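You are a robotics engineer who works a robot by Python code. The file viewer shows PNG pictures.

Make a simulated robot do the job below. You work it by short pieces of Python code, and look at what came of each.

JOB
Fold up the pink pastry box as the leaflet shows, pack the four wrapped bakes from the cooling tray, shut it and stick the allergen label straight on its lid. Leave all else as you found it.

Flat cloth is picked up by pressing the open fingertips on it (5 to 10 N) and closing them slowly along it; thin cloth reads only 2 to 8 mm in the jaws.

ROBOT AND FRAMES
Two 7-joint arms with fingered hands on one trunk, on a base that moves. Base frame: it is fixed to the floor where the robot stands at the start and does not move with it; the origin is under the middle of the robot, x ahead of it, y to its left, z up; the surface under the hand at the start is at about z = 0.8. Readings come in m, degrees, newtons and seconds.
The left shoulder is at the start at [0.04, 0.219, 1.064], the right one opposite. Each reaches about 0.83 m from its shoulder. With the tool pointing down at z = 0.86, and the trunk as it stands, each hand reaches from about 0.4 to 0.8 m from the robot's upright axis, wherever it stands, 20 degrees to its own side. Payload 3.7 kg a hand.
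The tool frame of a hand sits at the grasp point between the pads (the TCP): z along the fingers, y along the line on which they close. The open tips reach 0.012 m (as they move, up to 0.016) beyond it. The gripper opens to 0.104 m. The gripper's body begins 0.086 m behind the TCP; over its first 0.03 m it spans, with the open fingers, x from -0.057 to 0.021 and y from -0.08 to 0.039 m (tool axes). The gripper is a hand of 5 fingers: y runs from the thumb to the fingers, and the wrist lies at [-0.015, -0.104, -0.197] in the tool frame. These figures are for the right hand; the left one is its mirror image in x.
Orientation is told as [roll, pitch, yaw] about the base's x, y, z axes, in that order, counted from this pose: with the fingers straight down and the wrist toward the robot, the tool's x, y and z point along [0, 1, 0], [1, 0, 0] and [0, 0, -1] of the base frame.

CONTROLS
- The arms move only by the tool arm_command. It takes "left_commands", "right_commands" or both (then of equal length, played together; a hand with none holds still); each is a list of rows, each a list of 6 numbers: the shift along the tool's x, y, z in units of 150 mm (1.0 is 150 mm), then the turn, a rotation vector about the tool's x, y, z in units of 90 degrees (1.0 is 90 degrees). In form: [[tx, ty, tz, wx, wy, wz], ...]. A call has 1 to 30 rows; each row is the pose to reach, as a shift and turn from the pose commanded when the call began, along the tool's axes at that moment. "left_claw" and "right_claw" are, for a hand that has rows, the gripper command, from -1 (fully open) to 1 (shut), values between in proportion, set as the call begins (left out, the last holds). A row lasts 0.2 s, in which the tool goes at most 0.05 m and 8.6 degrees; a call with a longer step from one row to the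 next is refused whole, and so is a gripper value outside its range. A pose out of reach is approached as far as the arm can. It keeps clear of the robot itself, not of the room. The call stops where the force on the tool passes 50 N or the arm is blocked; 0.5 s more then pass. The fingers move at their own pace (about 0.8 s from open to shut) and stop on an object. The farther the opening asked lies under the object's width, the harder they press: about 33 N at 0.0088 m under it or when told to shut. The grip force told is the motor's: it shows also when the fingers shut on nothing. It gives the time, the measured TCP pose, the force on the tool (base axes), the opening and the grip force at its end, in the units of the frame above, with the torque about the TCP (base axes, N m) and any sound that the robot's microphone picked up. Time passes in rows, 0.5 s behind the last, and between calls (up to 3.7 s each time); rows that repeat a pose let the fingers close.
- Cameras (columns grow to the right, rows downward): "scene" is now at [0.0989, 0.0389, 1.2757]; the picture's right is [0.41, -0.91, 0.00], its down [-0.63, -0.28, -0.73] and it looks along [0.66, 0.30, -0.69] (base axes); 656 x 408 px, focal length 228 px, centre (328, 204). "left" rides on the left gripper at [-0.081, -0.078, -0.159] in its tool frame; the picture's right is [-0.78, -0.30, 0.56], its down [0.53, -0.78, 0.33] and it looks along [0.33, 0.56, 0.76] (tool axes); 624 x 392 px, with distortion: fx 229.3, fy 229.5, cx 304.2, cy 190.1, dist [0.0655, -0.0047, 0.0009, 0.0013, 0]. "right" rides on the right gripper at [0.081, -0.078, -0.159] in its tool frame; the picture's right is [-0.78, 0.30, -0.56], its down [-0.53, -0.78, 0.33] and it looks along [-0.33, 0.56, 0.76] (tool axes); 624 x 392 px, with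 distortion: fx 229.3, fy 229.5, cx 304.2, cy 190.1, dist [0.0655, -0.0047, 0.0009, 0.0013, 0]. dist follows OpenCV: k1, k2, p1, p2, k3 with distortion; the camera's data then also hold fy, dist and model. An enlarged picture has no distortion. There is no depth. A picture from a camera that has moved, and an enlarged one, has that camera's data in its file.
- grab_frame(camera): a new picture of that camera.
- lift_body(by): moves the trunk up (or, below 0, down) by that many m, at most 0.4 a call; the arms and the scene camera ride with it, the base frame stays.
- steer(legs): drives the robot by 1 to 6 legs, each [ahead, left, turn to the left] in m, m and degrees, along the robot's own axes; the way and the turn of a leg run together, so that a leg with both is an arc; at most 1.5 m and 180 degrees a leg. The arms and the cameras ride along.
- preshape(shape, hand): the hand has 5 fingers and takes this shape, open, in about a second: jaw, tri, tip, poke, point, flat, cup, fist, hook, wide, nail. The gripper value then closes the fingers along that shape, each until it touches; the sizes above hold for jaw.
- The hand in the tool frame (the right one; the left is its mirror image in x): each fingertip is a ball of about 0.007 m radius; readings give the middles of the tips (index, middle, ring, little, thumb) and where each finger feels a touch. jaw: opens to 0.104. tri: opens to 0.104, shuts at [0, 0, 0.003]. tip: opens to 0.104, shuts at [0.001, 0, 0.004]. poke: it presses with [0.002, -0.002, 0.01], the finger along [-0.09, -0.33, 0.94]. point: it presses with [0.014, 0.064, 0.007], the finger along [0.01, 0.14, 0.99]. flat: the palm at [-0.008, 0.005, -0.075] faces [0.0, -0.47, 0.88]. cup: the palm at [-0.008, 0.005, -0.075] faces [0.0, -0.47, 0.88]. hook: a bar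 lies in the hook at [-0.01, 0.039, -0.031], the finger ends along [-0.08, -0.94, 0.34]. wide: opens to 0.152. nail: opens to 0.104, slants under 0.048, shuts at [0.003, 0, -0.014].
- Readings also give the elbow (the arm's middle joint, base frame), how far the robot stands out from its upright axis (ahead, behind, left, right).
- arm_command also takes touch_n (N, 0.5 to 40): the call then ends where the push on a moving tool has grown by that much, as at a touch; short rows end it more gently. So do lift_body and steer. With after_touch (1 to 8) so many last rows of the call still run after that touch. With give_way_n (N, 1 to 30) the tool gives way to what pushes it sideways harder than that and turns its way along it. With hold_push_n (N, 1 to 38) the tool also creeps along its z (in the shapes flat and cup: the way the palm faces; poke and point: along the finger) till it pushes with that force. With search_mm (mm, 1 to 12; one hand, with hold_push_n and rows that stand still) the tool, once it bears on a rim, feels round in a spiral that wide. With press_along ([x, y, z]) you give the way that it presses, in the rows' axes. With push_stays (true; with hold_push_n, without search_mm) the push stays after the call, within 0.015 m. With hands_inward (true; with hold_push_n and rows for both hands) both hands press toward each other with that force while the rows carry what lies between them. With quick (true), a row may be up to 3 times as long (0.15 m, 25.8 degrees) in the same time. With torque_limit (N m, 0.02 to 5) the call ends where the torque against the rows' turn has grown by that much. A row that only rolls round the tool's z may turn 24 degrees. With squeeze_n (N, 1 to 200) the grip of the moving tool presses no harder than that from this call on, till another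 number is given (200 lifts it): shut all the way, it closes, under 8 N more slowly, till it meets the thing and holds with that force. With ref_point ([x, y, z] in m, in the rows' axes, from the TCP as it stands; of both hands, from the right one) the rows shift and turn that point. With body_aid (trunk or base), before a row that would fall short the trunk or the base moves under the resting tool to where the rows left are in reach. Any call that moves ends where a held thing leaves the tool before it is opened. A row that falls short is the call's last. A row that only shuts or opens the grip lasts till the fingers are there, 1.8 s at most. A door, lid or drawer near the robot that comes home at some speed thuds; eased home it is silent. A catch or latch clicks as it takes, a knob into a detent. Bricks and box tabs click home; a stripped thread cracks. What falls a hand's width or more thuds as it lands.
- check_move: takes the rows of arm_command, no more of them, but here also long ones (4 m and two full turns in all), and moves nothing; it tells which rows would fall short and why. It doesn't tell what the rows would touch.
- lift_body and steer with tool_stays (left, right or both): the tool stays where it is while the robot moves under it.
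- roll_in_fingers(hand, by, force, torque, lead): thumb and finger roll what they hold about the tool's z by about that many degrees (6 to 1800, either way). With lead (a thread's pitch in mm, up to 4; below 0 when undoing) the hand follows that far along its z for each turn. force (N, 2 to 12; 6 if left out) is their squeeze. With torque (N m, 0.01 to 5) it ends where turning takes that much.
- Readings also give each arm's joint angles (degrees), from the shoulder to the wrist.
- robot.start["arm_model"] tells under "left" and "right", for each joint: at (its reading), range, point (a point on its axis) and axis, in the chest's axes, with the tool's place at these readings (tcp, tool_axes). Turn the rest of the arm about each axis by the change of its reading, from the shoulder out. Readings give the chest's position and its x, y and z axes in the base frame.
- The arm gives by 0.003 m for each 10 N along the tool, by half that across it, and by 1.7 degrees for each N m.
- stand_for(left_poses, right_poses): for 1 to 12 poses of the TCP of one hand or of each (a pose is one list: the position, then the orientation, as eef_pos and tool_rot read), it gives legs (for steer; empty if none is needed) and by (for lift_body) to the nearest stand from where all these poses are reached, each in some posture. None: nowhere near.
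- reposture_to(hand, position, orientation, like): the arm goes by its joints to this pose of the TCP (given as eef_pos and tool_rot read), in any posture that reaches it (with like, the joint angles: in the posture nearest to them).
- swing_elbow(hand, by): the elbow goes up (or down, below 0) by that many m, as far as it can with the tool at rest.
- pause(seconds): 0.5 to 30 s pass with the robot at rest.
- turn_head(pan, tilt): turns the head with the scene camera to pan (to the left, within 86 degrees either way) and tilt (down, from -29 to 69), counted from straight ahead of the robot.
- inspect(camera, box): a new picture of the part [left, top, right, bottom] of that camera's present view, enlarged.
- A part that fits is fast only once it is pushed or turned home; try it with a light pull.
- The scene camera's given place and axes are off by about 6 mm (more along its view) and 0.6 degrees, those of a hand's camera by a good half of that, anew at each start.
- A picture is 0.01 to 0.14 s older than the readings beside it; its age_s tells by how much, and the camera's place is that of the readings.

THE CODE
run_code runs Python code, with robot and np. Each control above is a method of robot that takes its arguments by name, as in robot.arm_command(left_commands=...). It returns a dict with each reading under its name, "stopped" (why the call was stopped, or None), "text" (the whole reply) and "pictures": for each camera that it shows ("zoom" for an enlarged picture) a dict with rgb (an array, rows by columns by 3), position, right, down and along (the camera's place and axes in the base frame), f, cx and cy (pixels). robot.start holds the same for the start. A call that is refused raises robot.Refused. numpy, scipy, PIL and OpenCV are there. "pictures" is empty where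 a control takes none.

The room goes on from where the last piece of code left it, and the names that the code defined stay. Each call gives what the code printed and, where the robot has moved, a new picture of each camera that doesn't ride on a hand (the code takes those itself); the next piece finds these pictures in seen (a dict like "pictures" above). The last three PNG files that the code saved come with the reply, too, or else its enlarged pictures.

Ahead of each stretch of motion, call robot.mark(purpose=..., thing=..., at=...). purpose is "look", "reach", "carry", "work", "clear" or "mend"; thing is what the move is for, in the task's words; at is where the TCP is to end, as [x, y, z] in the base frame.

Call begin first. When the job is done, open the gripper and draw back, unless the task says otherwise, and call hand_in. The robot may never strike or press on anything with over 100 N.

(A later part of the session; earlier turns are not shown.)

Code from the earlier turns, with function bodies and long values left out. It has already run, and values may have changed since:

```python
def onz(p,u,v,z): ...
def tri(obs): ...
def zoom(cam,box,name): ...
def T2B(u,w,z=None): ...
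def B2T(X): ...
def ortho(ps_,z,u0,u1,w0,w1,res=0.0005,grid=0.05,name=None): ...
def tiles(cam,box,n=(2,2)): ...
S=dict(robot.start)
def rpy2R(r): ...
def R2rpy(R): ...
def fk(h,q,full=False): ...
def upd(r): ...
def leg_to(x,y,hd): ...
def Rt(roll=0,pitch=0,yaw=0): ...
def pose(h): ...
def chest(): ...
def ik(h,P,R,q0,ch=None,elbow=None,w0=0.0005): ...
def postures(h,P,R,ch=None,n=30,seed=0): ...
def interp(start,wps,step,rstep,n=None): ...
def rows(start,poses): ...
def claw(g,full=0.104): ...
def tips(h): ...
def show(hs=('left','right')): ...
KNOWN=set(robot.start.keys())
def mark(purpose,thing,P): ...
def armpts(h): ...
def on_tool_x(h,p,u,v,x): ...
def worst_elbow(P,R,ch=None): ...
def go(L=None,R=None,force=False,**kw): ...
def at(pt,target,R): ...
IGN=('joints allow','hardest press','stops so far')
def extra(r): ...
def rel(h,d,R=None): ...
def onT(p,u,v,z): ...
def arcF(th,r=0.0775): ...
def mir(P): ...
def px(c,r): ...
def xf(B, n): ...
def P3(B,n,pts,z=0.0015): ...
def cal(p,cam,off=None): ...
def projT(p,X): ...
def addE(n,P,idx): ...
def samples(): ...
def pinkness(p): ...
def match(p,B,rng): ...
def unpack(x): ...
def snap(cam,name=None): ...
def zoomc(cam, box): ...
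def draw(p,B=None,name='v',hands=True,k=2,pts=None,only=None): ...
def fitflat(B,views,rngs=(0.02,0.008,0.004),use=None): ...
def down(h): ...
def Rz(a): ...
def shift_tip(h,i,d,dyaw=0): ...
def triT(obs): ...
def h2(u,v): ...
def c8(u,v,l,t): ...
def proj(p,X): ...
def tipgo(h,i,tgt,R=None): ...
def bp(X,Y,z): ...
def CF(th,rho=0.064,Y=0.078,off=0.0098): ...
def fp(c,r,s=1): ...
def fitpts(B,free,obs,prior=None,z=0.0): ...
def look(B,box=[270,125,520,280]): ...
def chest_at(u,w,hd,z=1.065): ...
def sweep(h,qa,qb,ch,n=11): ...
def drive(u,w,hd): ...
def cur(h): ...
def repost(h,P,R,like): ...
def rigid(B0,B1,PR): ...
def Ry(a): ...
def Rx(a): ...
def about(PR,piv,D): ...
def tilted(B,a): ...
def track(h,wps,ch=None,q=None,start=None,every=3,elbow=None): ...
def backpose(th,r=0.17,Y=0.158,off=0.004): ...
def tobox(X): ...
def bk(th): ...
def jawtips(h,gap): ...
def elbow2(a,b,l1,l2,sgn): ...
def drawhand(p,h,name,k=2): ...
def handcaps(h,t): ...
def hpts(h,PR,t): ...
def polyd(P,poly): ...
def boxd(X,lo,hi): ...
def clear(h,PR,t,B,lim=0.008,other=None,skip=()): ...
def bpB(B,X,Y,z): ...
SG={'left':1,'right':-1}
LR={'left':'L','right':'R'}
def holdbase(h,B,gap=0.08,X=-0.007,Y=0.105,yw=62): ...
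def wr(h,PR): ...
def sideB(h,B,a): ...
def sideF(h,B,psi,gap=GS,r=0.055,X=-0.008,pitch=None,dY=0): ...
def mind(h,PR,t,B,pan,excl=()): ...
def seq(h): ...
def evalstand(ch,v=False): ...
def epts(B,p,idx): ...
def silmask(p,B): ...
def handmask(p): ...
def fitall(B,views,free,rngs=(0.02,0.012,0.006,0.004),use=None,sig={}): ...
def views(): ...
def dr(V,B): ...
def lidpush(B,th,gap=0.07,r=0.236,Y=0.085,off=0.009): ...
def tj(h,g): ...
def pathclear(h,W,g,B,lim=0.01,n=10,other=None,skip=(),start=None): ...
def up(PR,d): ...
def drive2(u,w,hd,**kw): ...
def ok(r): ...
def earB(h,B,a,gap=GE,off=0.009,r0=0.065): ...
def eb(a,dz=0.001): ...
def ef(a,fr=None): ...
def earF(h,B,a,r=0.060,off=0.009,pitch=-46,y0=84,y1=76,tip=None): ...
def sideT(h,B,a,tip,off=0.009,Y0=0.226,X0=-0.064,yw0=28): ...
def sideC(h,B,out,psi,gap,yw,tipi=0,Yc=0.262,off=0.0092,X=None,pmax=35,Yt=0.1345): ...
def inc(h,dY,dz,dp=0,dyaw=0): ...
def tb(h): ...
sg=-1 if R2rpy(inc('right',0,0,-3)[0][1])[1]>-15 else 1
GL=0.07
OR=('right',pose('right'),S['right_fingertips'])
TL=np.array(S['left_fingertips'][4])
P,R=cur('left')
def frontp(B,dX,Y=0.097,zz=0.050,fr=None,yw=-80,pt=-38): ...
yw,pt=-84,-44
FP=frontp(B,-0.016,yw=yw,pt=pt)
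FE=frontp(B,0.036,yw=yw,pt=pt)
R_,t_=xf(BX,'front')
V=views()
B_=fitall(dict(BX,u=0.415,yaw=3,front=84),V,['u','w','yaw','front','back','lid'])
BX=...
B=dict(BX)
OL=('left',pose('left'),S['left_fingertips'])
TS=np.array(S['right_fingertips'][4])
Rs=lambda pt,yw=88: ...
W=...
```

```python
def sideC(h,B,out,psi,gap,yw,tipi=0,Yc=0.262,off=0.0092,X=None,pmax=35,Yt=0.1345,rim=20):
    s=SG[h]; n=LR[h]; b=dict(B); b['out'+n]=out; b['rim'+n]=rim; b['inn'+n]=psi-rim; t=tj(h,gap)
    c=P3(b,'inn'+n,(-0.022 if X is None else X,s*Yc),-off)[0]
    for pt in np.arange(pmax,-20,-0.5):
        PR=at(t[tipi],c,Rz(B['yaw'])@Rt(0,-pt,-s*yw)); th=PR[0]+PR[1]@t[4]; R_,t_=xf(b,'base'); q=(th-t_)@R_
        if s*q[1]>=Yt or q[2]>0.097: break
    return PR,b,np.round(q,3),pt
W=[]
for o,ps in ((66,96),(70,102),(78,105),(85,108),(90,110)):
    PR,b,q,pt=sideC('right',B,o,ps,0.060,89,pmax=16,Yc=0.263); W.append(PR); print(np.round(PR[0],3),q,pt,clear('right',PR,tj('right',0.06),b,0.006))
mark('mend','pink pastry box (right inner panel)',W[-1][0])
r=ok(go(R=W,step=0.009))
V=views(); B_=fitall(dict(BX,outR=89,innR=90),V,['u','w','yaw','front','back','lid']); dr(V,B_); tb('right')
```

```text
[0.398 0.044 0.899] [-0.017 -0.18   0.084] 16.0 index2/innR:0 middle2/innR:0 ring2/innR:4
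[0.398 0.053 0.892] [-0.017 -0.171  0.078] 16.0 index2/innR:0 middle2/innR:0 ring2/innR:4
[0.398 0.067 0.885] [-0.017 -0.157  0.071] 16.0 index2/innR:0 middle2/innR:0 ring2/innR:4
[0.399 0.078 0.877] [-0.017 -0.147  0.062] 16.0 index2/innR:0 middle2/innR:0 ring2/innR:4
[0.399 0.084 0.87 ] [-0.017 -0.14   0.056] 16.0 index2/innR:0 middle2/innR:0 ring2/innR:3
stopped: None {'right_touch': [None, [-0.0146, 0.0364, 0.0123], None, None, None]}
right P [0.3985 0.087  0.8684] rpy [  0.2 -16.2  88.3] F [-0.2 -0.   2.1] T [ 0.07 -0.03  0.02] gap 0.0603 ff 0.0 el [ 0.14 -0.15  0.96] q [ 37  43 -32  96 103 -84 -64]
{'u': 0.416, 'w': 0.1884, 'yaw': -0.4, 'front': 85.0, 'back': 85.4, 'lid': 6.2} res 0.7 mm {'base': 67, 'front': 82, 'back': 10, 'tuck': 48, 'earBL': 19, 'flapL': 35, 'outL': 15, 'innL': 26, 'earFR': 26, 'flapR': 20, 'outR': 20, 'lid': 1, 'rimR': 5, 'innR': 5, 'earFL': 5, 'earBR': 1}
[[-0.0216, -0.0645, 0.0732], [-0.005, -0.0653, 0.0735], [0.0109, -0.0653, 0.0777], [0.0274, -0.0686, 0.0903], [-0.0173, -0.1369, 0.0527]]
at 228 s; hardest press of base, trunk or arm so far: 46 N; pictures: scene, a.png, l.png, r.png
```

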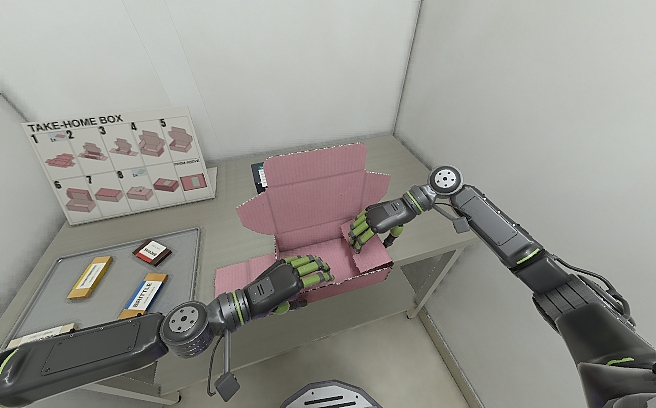

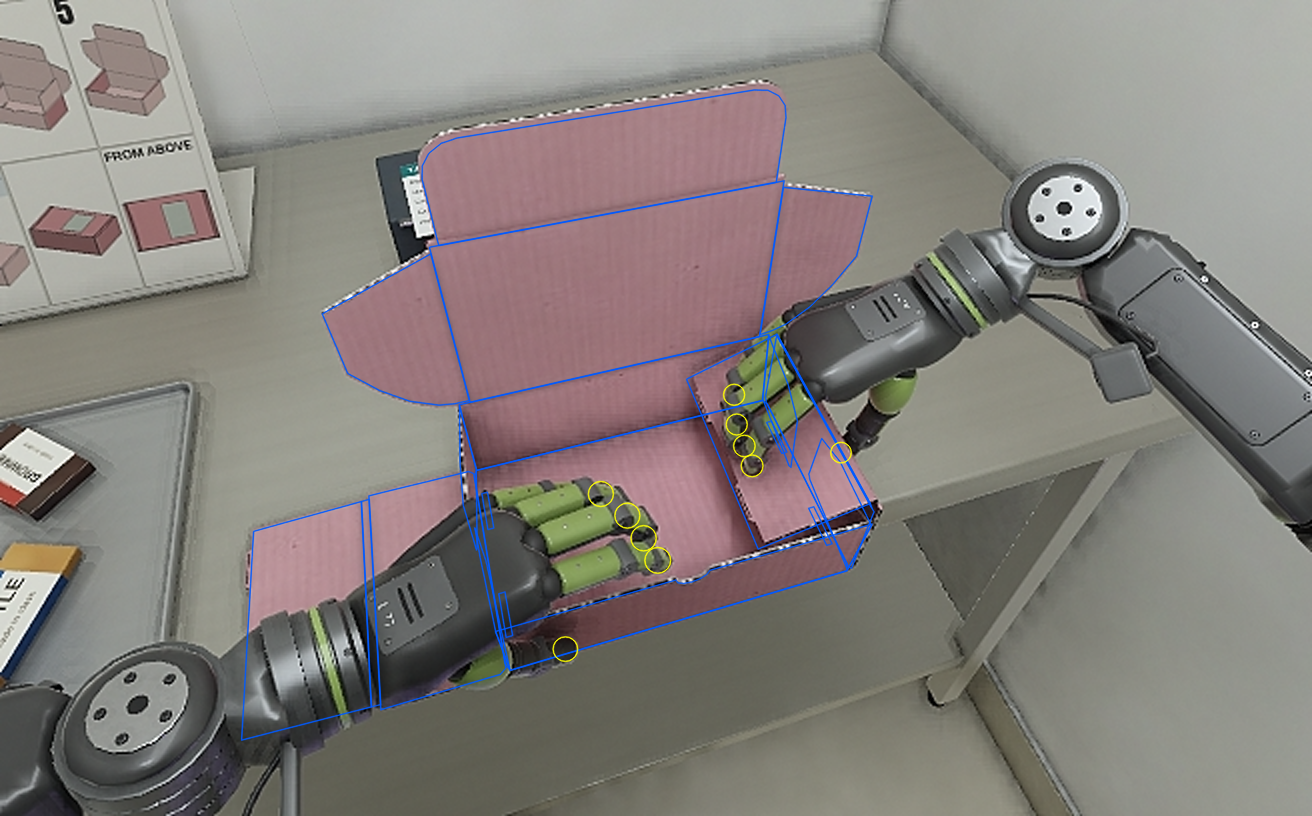

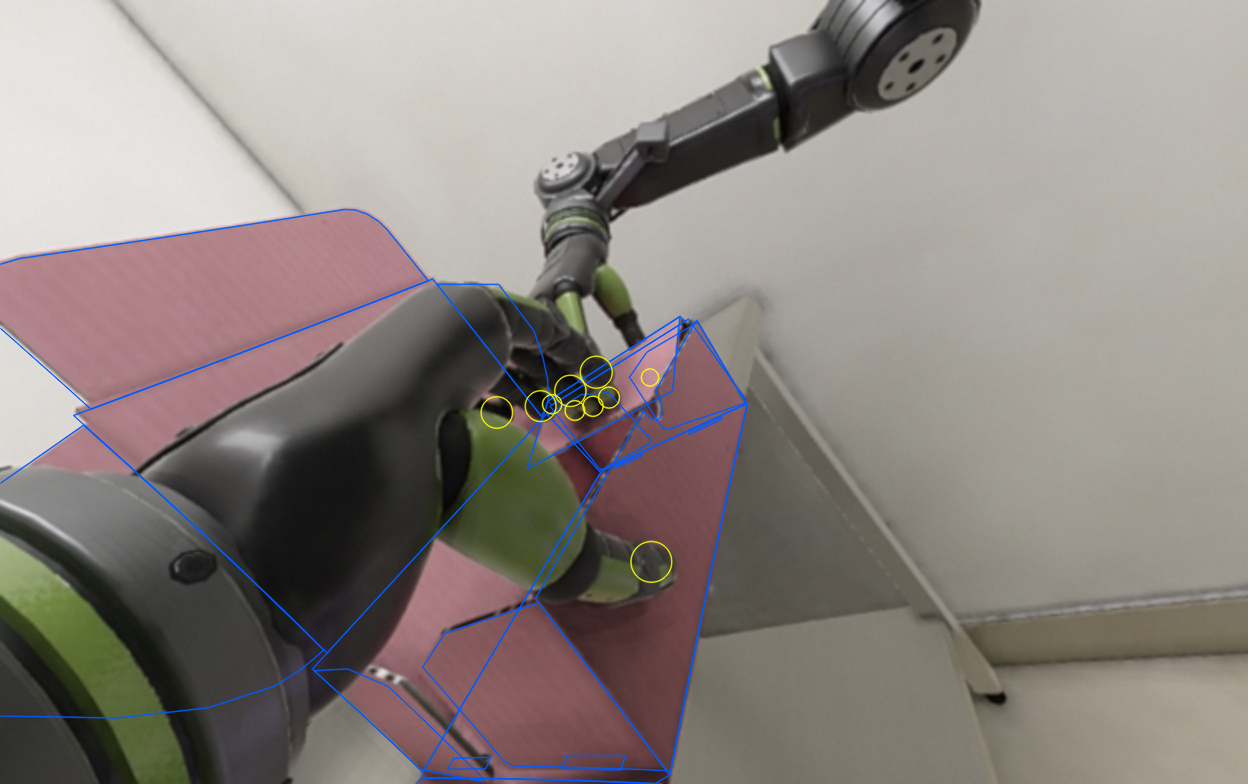

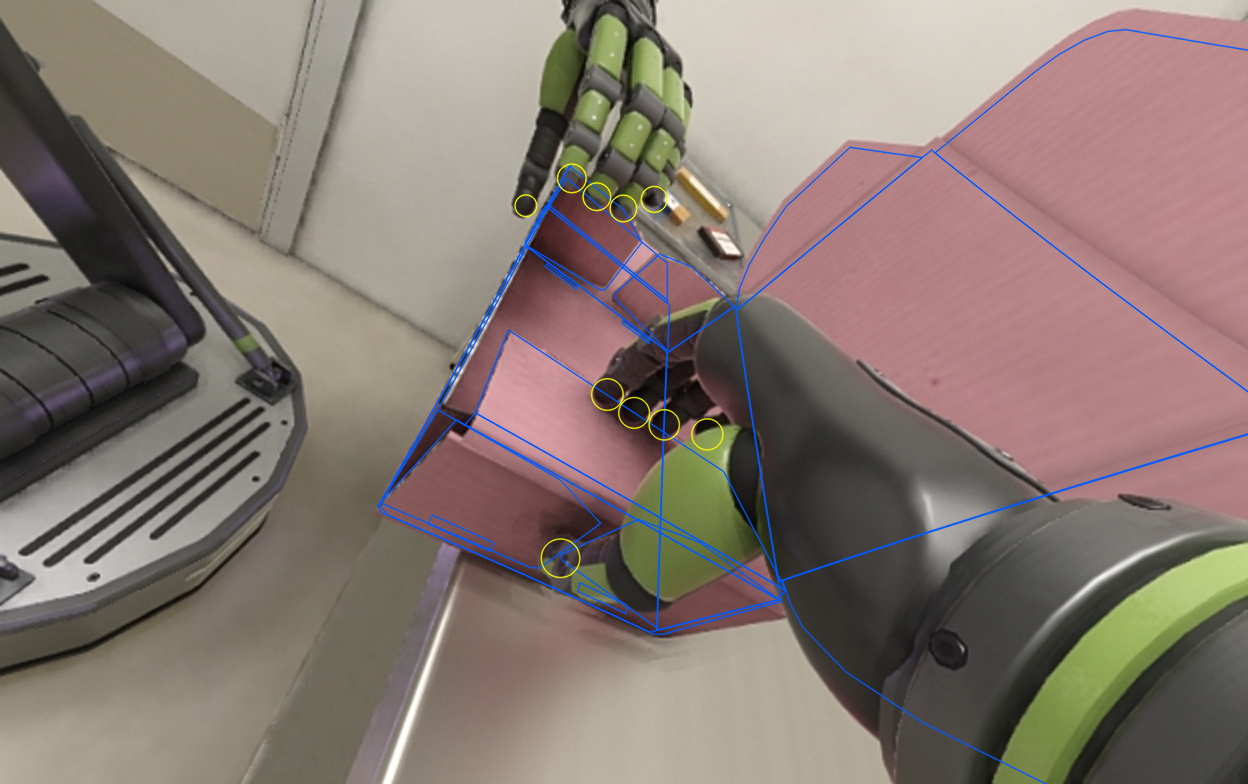

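```python
BX=dict(B_)
mark('work','pink pastry box (right inner panel)',bpB(BX,-0.02,-0.12,0.835))
P,R=cur('left'); Ri=inc('right',0.001,-0.016,2*sg,0)
r=go(L=[(P+[0.0075,0,0],R),(P+[0.0078,0,0],R)],R=[up(cur('right'),-0.002)]+Ri,step=0.004); tb('right')
V=views(); B_=fitall(dict(BX,outR=88,innR=100),V,['u','w','yaw','front','back','lid']); dr(V,B_)
```

```text
stopped: None {'left_touch': [None, None, None, None, [0.0068, -0.0408, 0.0027]], 'right_touch': [[0.0061, 0.0317, 0.0093], None, None, None, None]}
left P [0.3361 0.2451 0.8822] rpy [ -0.3 -44.2 -76.2] F [-0.7  0.4 -0.6] T [-0.01  0.01 -0.01] gap 0.068 ff 0.0 el [0.26 0.74 1.01] q [ 46  56 -86 131 142  10 -90]
right P [0.397  0.0857 0.8529] rpy [  0.4 -14.6  88.3] F [-0.6 -0.   0.6] T [ 0.02 -0.02  0.02] gap 0.0604 ff 0.0 el [ 0.13 -0.15  0.96] q [ 36  43 -33  96 101 -83 -65]
[[-0.0231, -0.0658, 0.0567], [-0.0063, -0.0663, 0.0571], [0.0095, -0.0664, 0.0611], [0.026, -0.0693, 0.0737], [-0.0188, -0.1387, 0.0382]]
{'u': 0.4184, 'w': 0.1883, 'yaw': -1.3, 'front': 86.0, 'back': 85.5, 'lid': 6.8} res 0.9 mm {'base': 70, 'front': 100, 'back': 9, 'tuck': 56, 'earBL': 21, 'flapL': 43, 'outL': 14, 'innL': 24, 'earFR': 21, 'flapR': 22, 'outR': 27, 'rimR': 5, 'innR': 5, 'earFL': 4}
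at 230 s; hardest press of base, trunk or arm so far: 46 N; pictures: scene, a.png, l.png, r.png
```

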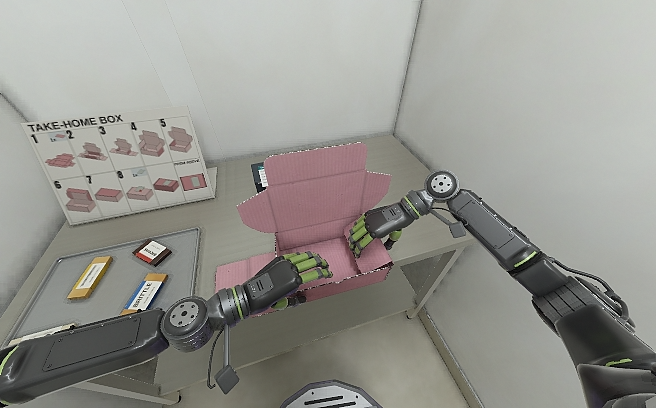

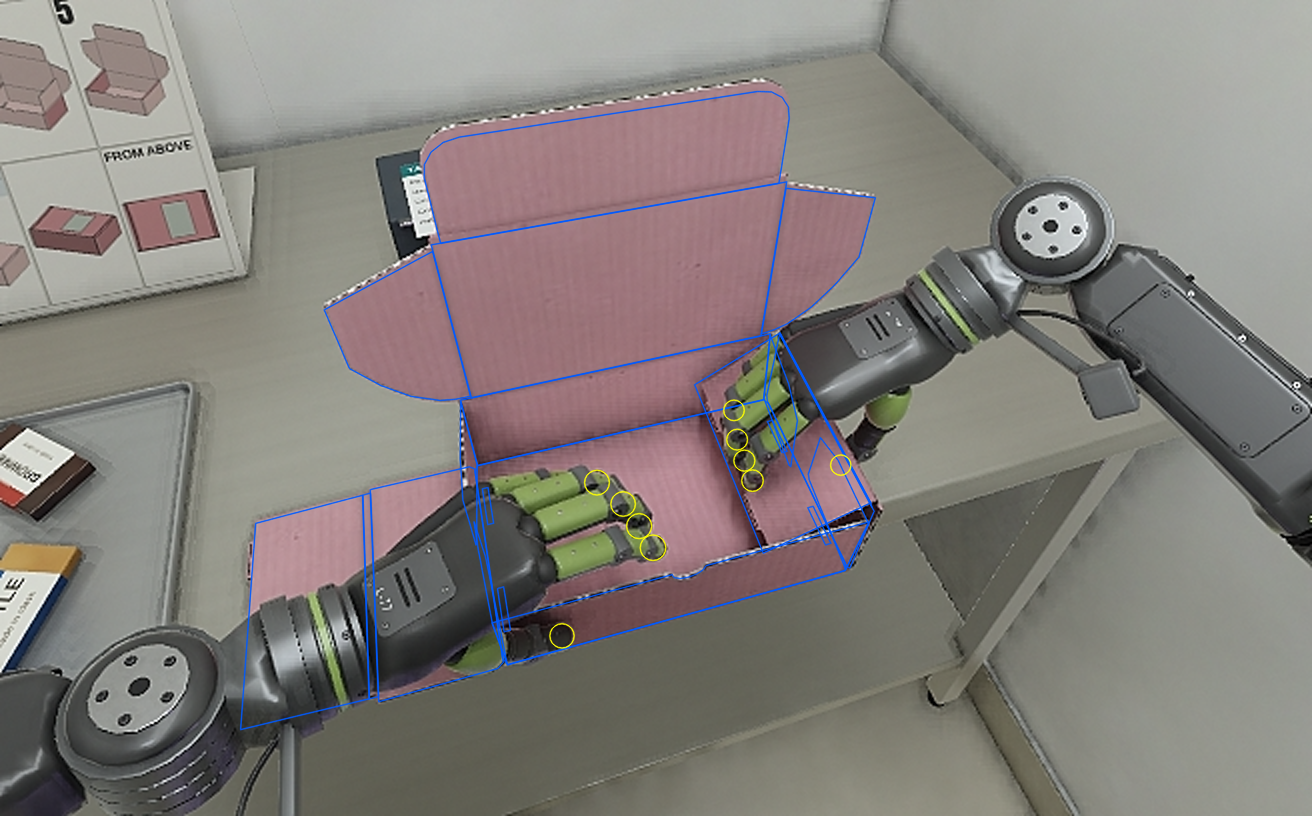

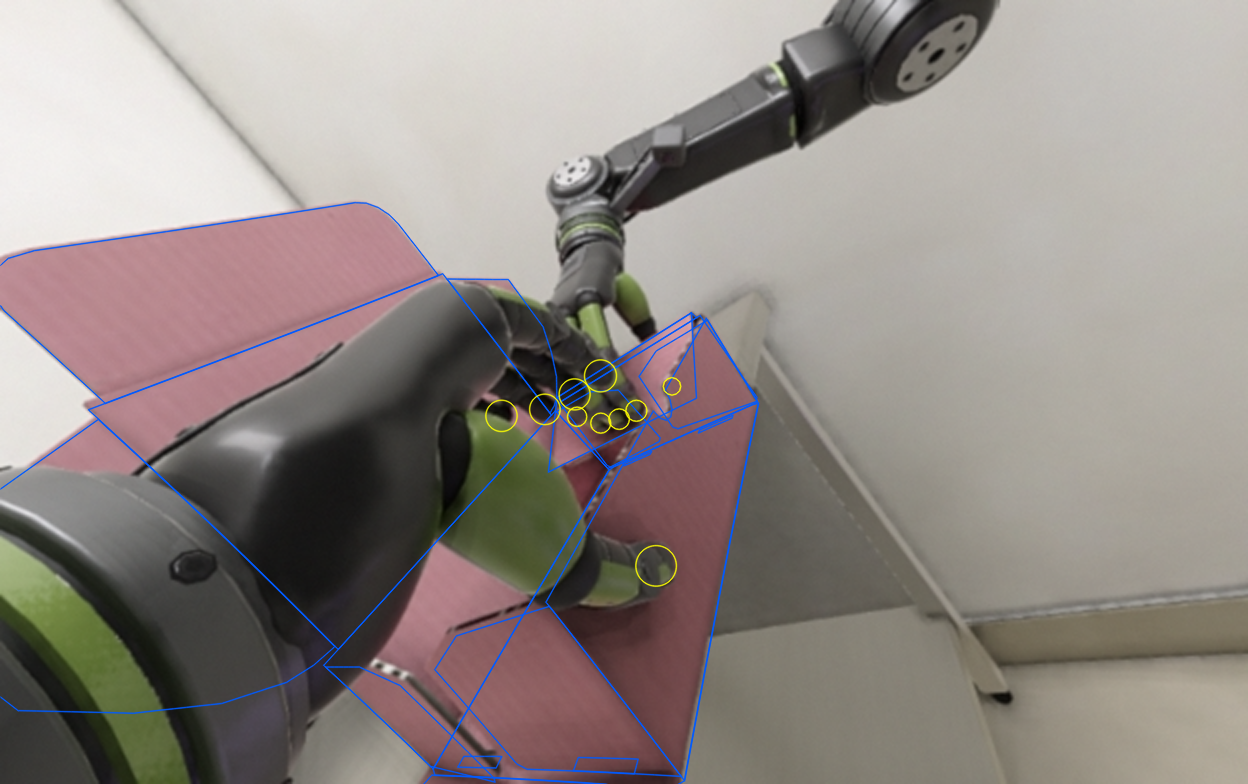

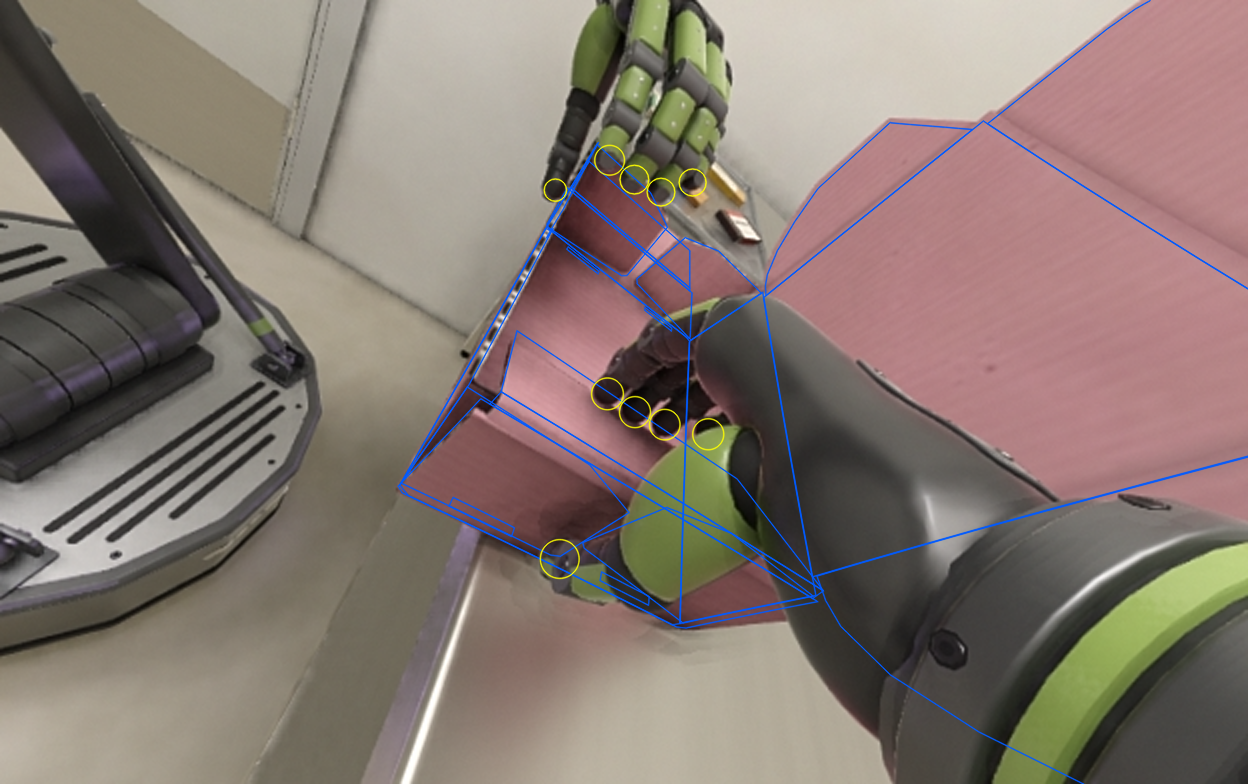

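```python
BX=dict(B_)
r=go(R=inc('right',0.0068,-0.009,7*sg,0.5),rg=0.034,step=0.006,rstep=4); tb('right')
V=views(); draw(zoomc('scene',[330,205,420,290]),None,'a',hands=False)
if not r['stopped']:
    r=go(R=inc('right',0.0112,-0.005,5*sg,0),rg=0.0,step=0.012,hold=2,squeeze_n=14); tb('right'); print(r['text'][-600:])
V=views(); B_=fitall(dict(BX,outR=90,rimR=90,innR=90),V,['u','w','yaw','front','back','lid']); draw(zoomc('scene',[330,205,420,290]),None,'b',hands=False); draw(V[2],B_,'r')
```

```text
stopped: None {'right_touch': [[0.0062, 0.0267, 0.0074], [-0.0109, 0.0276, 0.0081], [-0.0281, 0.0243, 0.0037], None, [0.0008, -0.0197, 0.0026]]}
right P [0.3982 0.0766 0.8448] rpy [ 0. -7. 89.] F [ 0.7 -0.  -0.6] T [ 0.01 -0.01  0.03] gap 0.0457 ff 5.2 el [ 0.14 -0.15  0.96] q [ 38  43 -36  98  95 -85 -62]
[[-0.0236, -0.0803, 0.0434], [-0.0069, -0.0799, 0.0439], [0.0107, -0.0826, 0.0478], [0.025, -0.0836, 0.059], [-0.0178, -0.1383, 0.0373]]
stopped: None {'left_mean force': [0.1, 0.07, 0.04], 'right_mean force': [0.0, 0.05, 0.44], 'right_touch': [[0.0066, 0.0083, 0.0026], [-0.0111, 0.0077, 0.0029], None, [-0.0433, 0.0085, -0.0117], [0.0005, -0.0023, 0.001]]}
right P [0.3959 0.0676 0.8382] rpy [ 0.  -2.1 88.9] F [1.1 1.  1.8] T [ 0.01 -0.01  0.04] gap 0.0173 ff 13.8 el [ 0.14 -0.15  0.97] q [ 40  43 -38  99  92 -86 -60]
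[[-0.0265, -0.1071, 0.034], [-0.0091, -0.1071, 0.0343], [0.0078, -0.1047, 0.0373], [0.0235, -0.1076, 0.0495], [-0.0192, -0.1278, 0.0362]]
11, 0.0077, 0.0029], -, [-0.0433, 0.0085, -0.0117], [0.0005, -0.0023, 0.001]]
right_joint angles: [39.9, 43.4, -38.4, 98.7, 91.6, -86.0, -60.4]
right_elbow: [0.1811, -0.0989, 0.9686]
right joints allow a turn about the tool's z of: [130.0, -140.0]
trunk travel left (down, up): [-0.379, 0.093]
robot x, y, heading: [-0.0814, 0.2927, 8.1]
stands out: [0.505, 0.357, 0.535, 0.508]
chest position: [-0.079, 0.2951, 1.1417]
chest axes: [[0.9906, 0.1367, -0.0013], [-0.1367, 0.9906, 0.0], [0.0013, 0.0001, 1.0]]
head pan, tilt: [-8.0, 45.0]
hardest press of base, trunk or arm so far: 46 N
stops so far: 2
{'u': 0.4193, 'w': 0.1896, 'yaw': -1.7, 'front': 86.7, 'back': 85.2, 'lid': 6.5} res 0.9 mm {'base': 69, 'front': 97, 'back': 9, 'tuck': 48, 'earBL': 22, 'flapL': 37, 'outL': 13, 'innL': 25, 'earFR': 27, 'flapR': 25, 'outR': 30, 'rimR': 7, 'earFL': 1}
at 233 s; hardest press of base, trunk or arm so far: 46 N; pictures: scene, a.png, b.png, r.png
```

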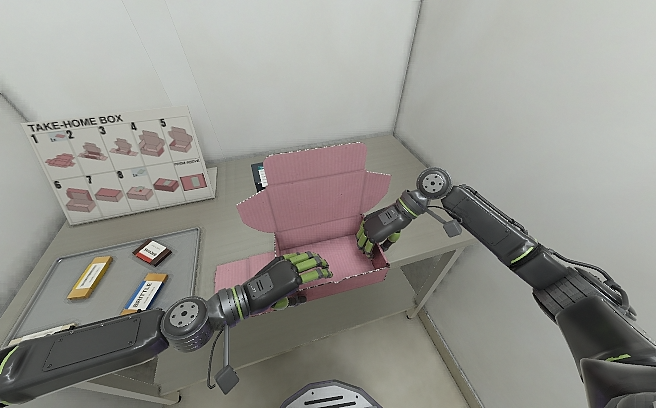

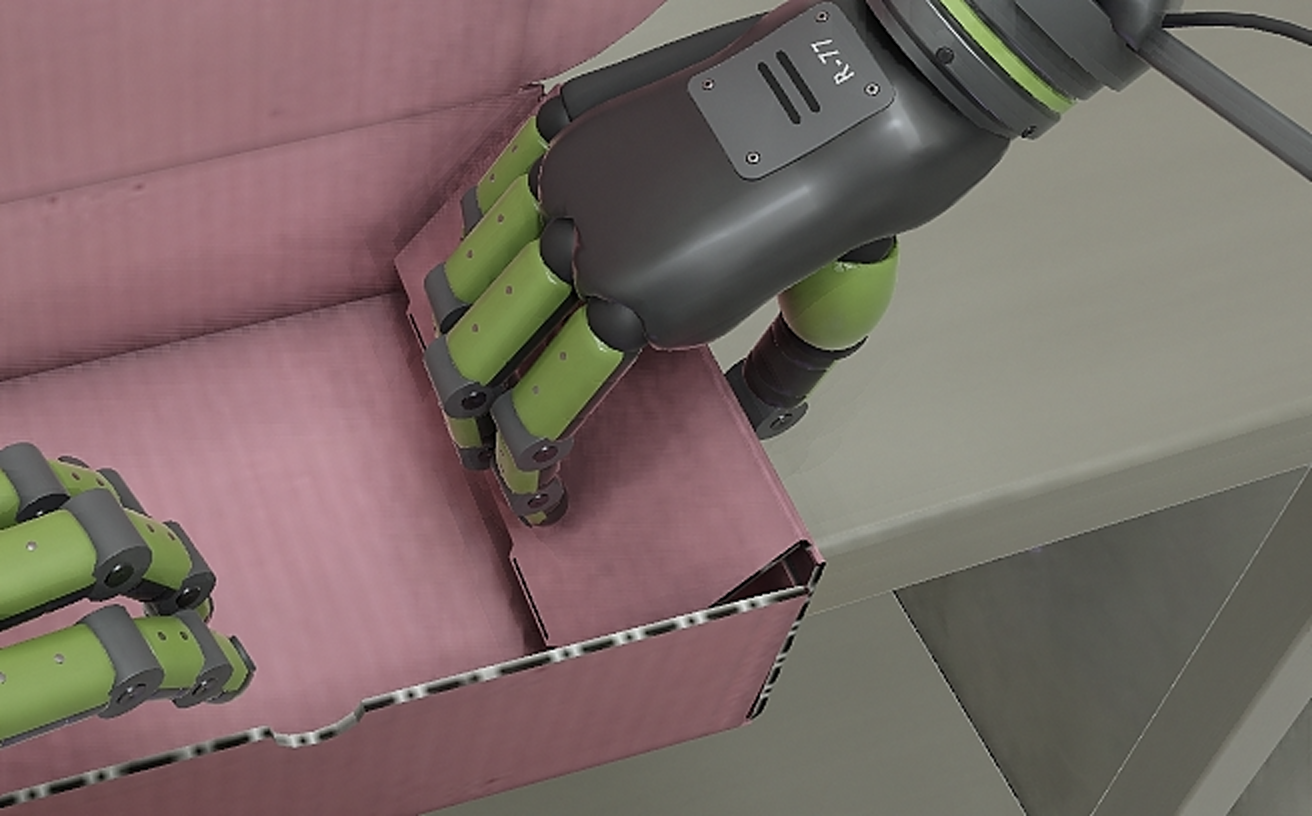

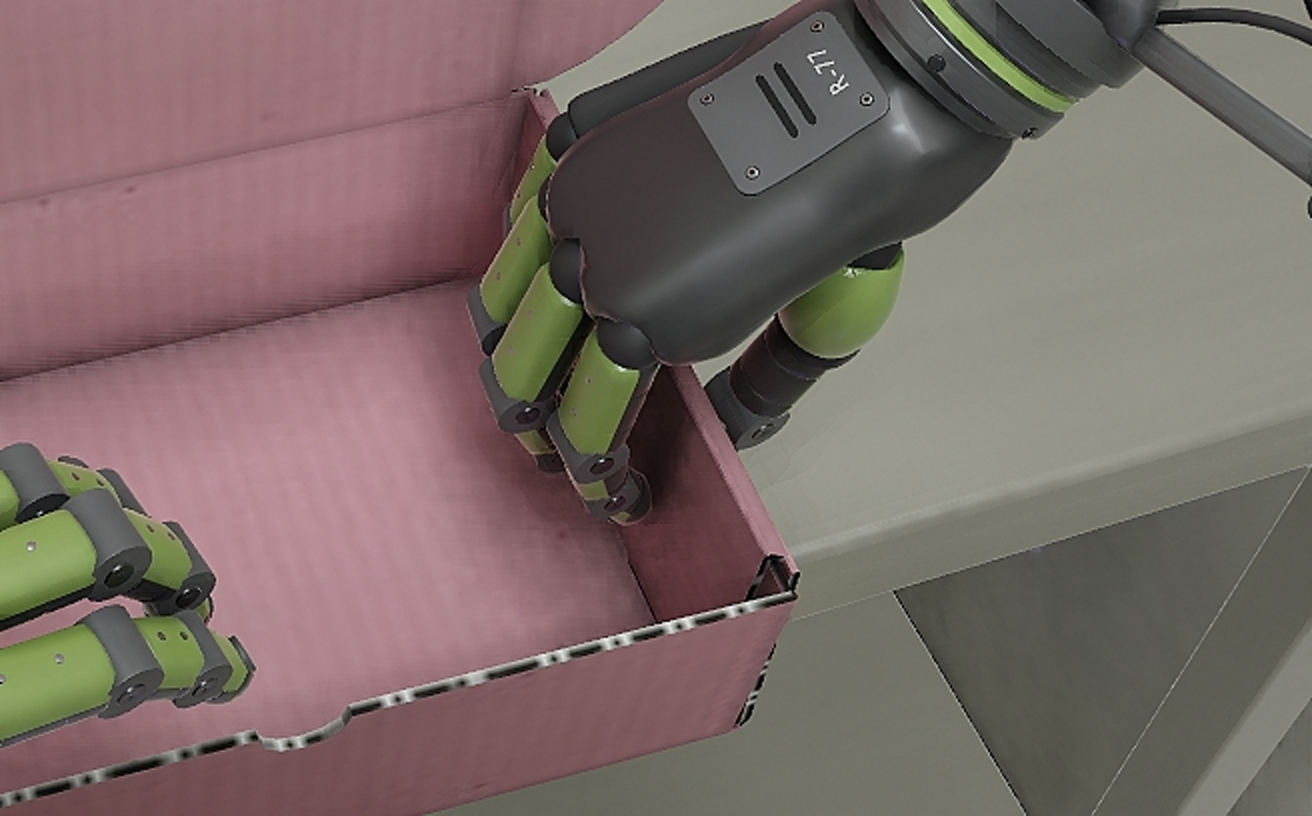

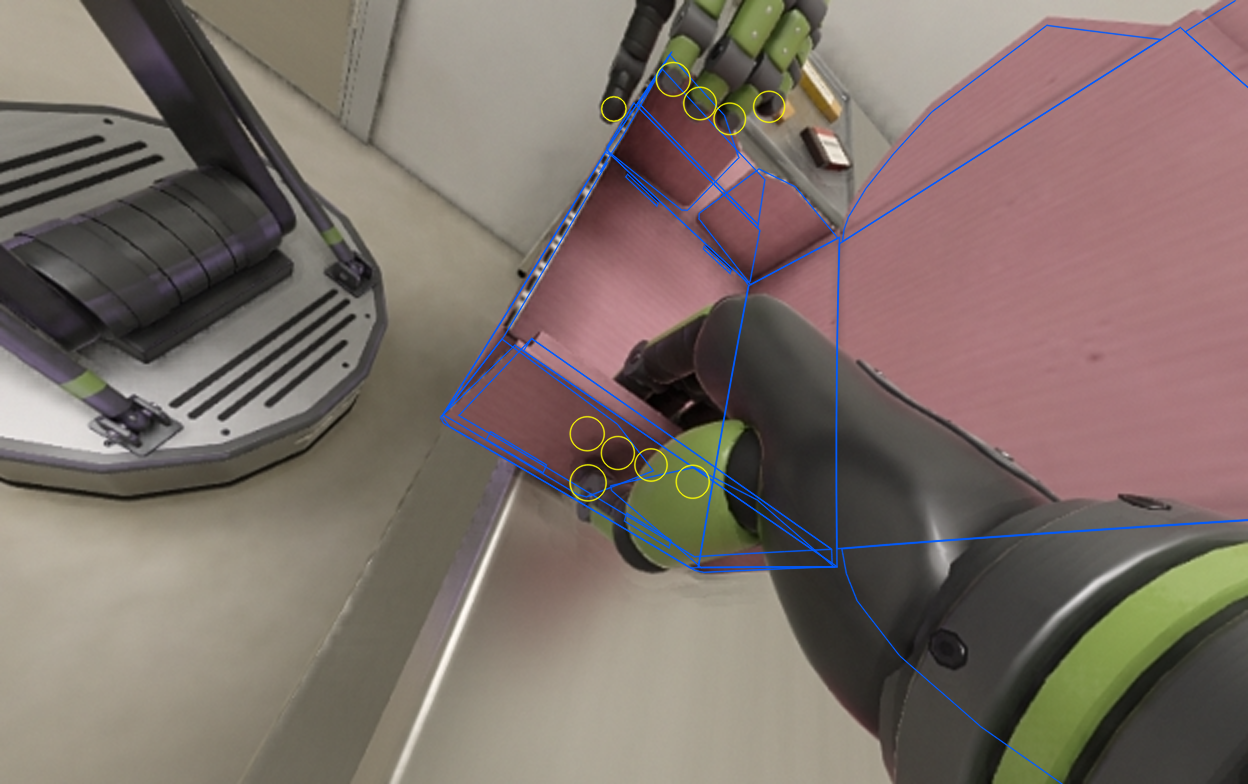

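```python
print(r['text'][:1500]); print(KNOWN,IGN)
draw(zoomc('scene',[355,245,395,290]),None,'a',hands=False); draw(zoomc('left',[290,150,400,240]),None,'l',hands=False)
```

```text
clock: 233.1
left_eef_pos: [0.2472, 0.3344, 0.8824]
left_tool_rot: [-0.3, -44.2, -58.8]
left_contact_force: [-0.7, 0.4, 0.2]
left_mean force: [0.1, 0.07, 0.04]
left_wrist_torque: [0.02, 0.02, -0.02]
left_finger_gap: 0.0716
left_finger_force: 0.1
left_shape: jaw
left_fingertips: [[-0.0054, 0.0424, 0.0037], [0.0109, 0.0423, 0.0039], [0.0275, 0.0429, 0.0009], [0.0425, 0.0437, -0.0134], [-0.0001, -0.0434, 0.0032]]
left_joint angles: [45.5, 56.2, -85.9, 130.7, 141.6, 9.8, -90.6]
left_elbow: [0.0299, 0.7848, 1.0063]
right_eef_pos: [0.3576, 0.1829, 0.8382]
right_tool_rot: [0.0, -2.1, 106.3]
right_contact_force: [0.7, 1.3, 1.8]
right_mean force: [0.0, 0.05, 0.44]
right_wrist_torque: [0.01, -0.01, 0.04]
right_finger_gap: 0.0173
right_finger_force: 13.8
right_shape: jaw
right_fingertips: [[0.0066, 0.014, 0.0032], [-0.0108, 0.0139, 0.0029], [-0.0277, 0.0164, 0.0], [-0.0433, 0.0139, -0.0123], [-0.0006, -0.0067, 0.0003]]
right_touch: [[0.0066, 0.0083, 0.0026], [-0.0111, 0.0077, 0.0029], -, [-0.0433, 0.0085, -0.0117], [0.0005, -0.0023, 0.001]]
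right_joint angles: [39.9, 43.4, -38.4, 98.7, 91.6, -86.0, -60.4]
right_elbow: [0.1811, -0.0989, 0.9686]
right joints allow a turn about the tool's z of: [130.0, -140.0]
trunk travel left (down, up): [-0.379, 0.093]
robot x, y, heading: [-0.0814, 0.2927, 8.1]
stands out: [0.505, 0.357, 0.535, 0.508]
chest position: [-0.079, 0.2951, 1.1417]
chest axes: [[0.9906, 0.1367, -0.0013], [-0.1367, 0.9906, 0.0], [0.0013, 0.0001, 1.0]]
head pan, tilt: [-8.0, 45
{'left_contact_force', 'left_finger_gap', 'right_joint angles', 'head pan, tilt', 'left_joint angles', 'robot x, y, heading', 'left_elbow', 'stopped', 'right_contact_force', 'right_elbow', 'trunk travel left (down, up)', 'clock', 'left_shape', 'right_finger_gap', 'right_eef_pos', 'arm_model', 'right_fingertips', 'right_wrist_torque', 'right_shape', 'chest axes', 'right_finger_force', 'stands out', 'right_tool_rot', 'text', 'pictures', 'left_tool_rot', 'left_finger_force', 'left_wrist_torque', 'left_fingertips', 'left_eef_pos', 'chest position'} ('joints allow', 'hardest press', 'stops so far')
at 233 s; hardest press of base, trunk or arm so far: 46 N; pictures: a.png, l.png
```

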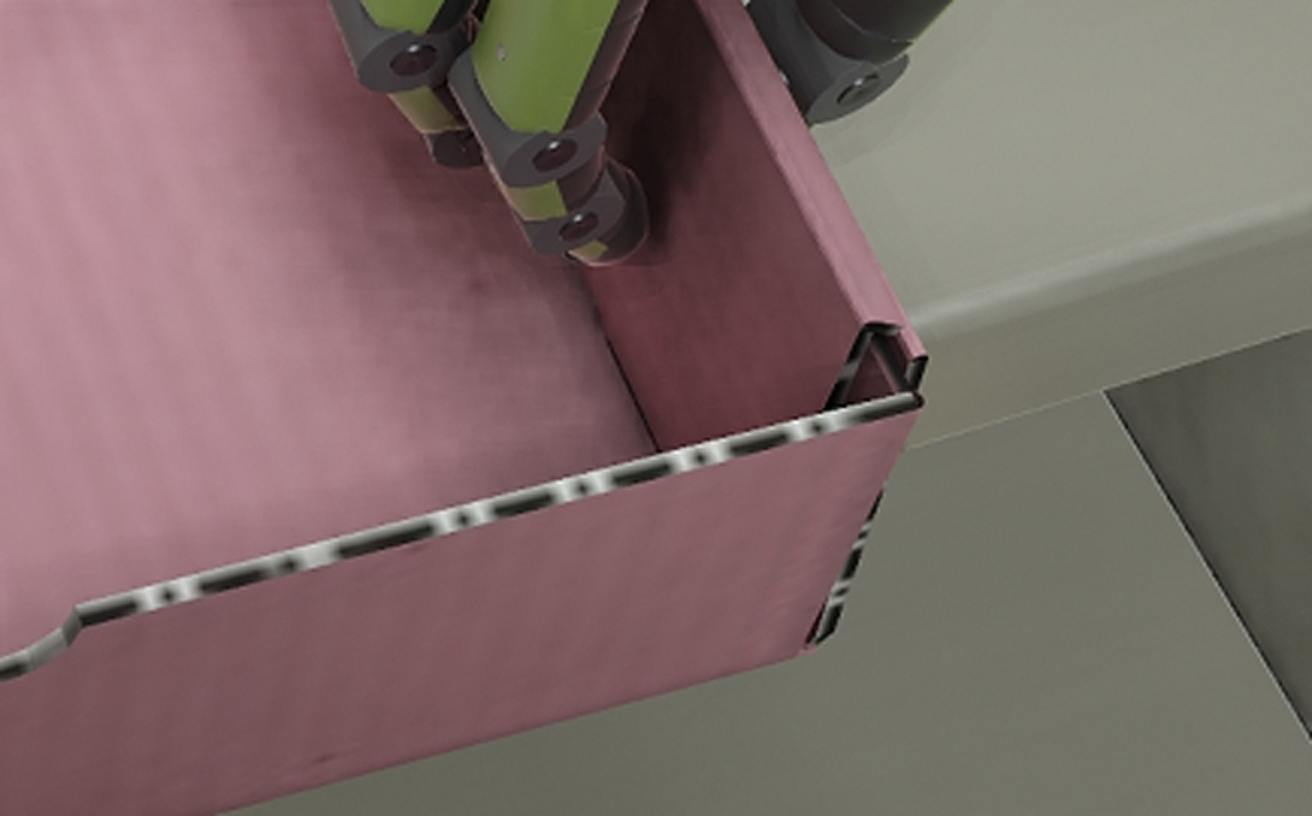

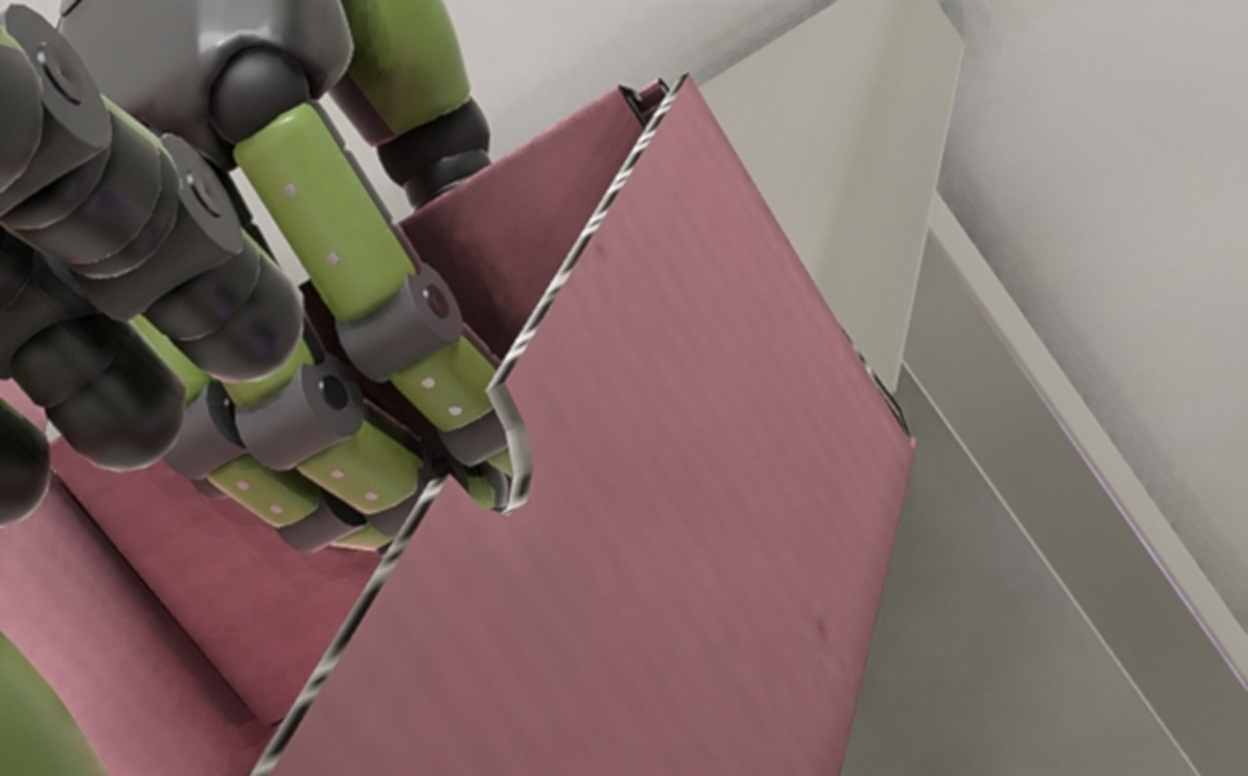

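```python
r=go(R=rel('right',[0,0,0]),rg=0.0,hold=3,squeeze_n=200); tb('right'); print([k for k in r if 'sound' in k or 'click' in k], 'click' in r['text'])
draw(zoomc('scene',[355,245,395,290]),None,'a',hands=False)
```

```text
stopped: None {'left_mean force': [-0.24, -0.1, -0.18], 'right_mean force': [0.16, 0.14, 0.94], 'right_touch': [[0.0143, 0.0067, 0.0035], [-0.01, 0.0059, 0.0025], [-0.0272, 0.0061, -0.0018], [-0.0412, 0.006, -0.0132], [0.0037, -0.0027, 0.0009]]}
right P [0.3963 0.0676 0.8387] rpy [-0.1 -2.1 88.8] F [ 0.2 -0.1  1.8] T [-0.02 -0.06 -0.11] gap 0.009 ff 33.2 el [ 0.14 -0.15  0.97] q [ 40  44 -38  99  92 -86 -60]
[[-0.0337, -0.1107, 0.035], [-0.0092, -0.1097, 0.0343], [0.0082, -0.11, 0.0387], [0.0221, -0.1113, 0.0499], [-0.0241, -0.128, 0.0358]]
[] False
at 235 s; hardest press of base, trunk or arm so far: 46 N; pictures: scene, a.png
```

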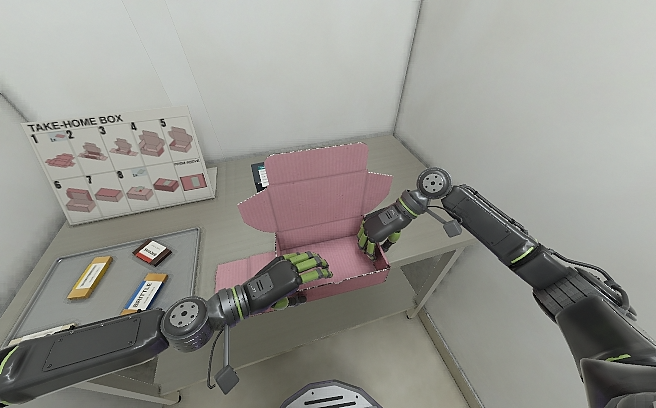

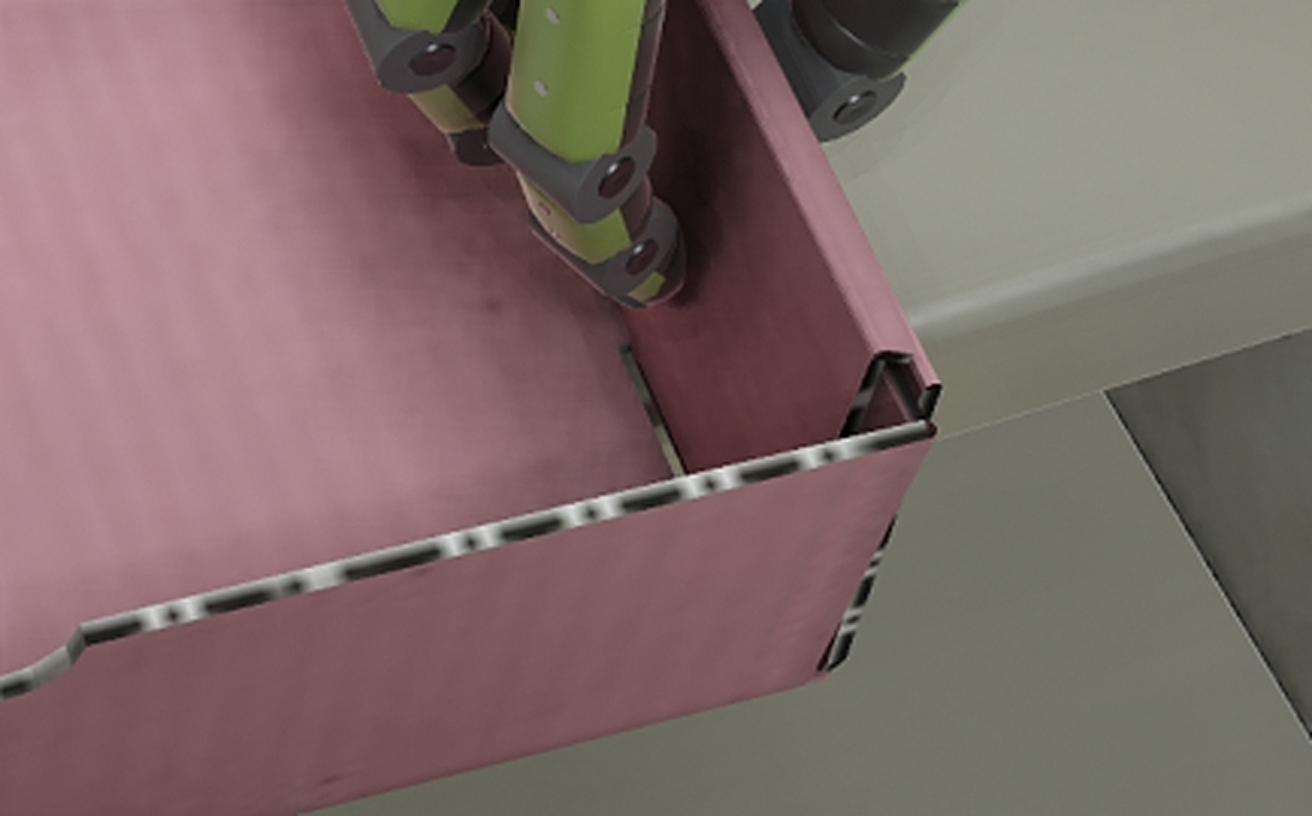

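```python
mark('clear','pink pastry box (right side wall)',cur('right')[0]+[0,0,0.075])
P,R=cur('right'); PL,RL=cur('left')
r=go(R=[(P+[0,0,0.002],R),(P+[0,0.002,0.04],R),(P+[0,0.004,0.075],R)],rg=0.05,step=0.02)
V=views(); BX=fitall(dict(BX,u=0.416,outR=90,rimR=90,innR=90),V,['u','w','yaw','front','back','lid','flapL','outR']); draw(zoomc('scene',[330,205,420,290]),None,'a',hands=False); draw(V[2],BX,'r'); draw(V[0],BX,'b')
```

```text
right P [0.3948 0.0701 0.9149] rpy [ 0.  -2.1 88.9] F [ 0.3 -0.2  0.1] T [0.   0.01 0.01] gap 0.0524 ff 0.2 el [ 0.16 -0.16  0.99] q [ 48  44 -36 103  96 -92 -52]
{'u': 0.42, 'w': 0.1773, 'yaw': -1.8, 'front': 84.5, 'back': 86.3, 'lid': 4.7, 'flapL': 8.4, 'outR': 79.0} res 0.8 mm {'base': 86, 'front': 95, 'back': 10, 'tuck': 59, 'earBL': 16, 'flapL': 46, 'outL': 17, 'innL': 26, 'earFR': 22, 'flapR': 15, 'outR': 39, 'rimR': 17, 'earFL': 3}
at 236 s; hardest press of base, trunk or arm so far: 46 N; pictures: scene, a.png, r.png, b.png
```

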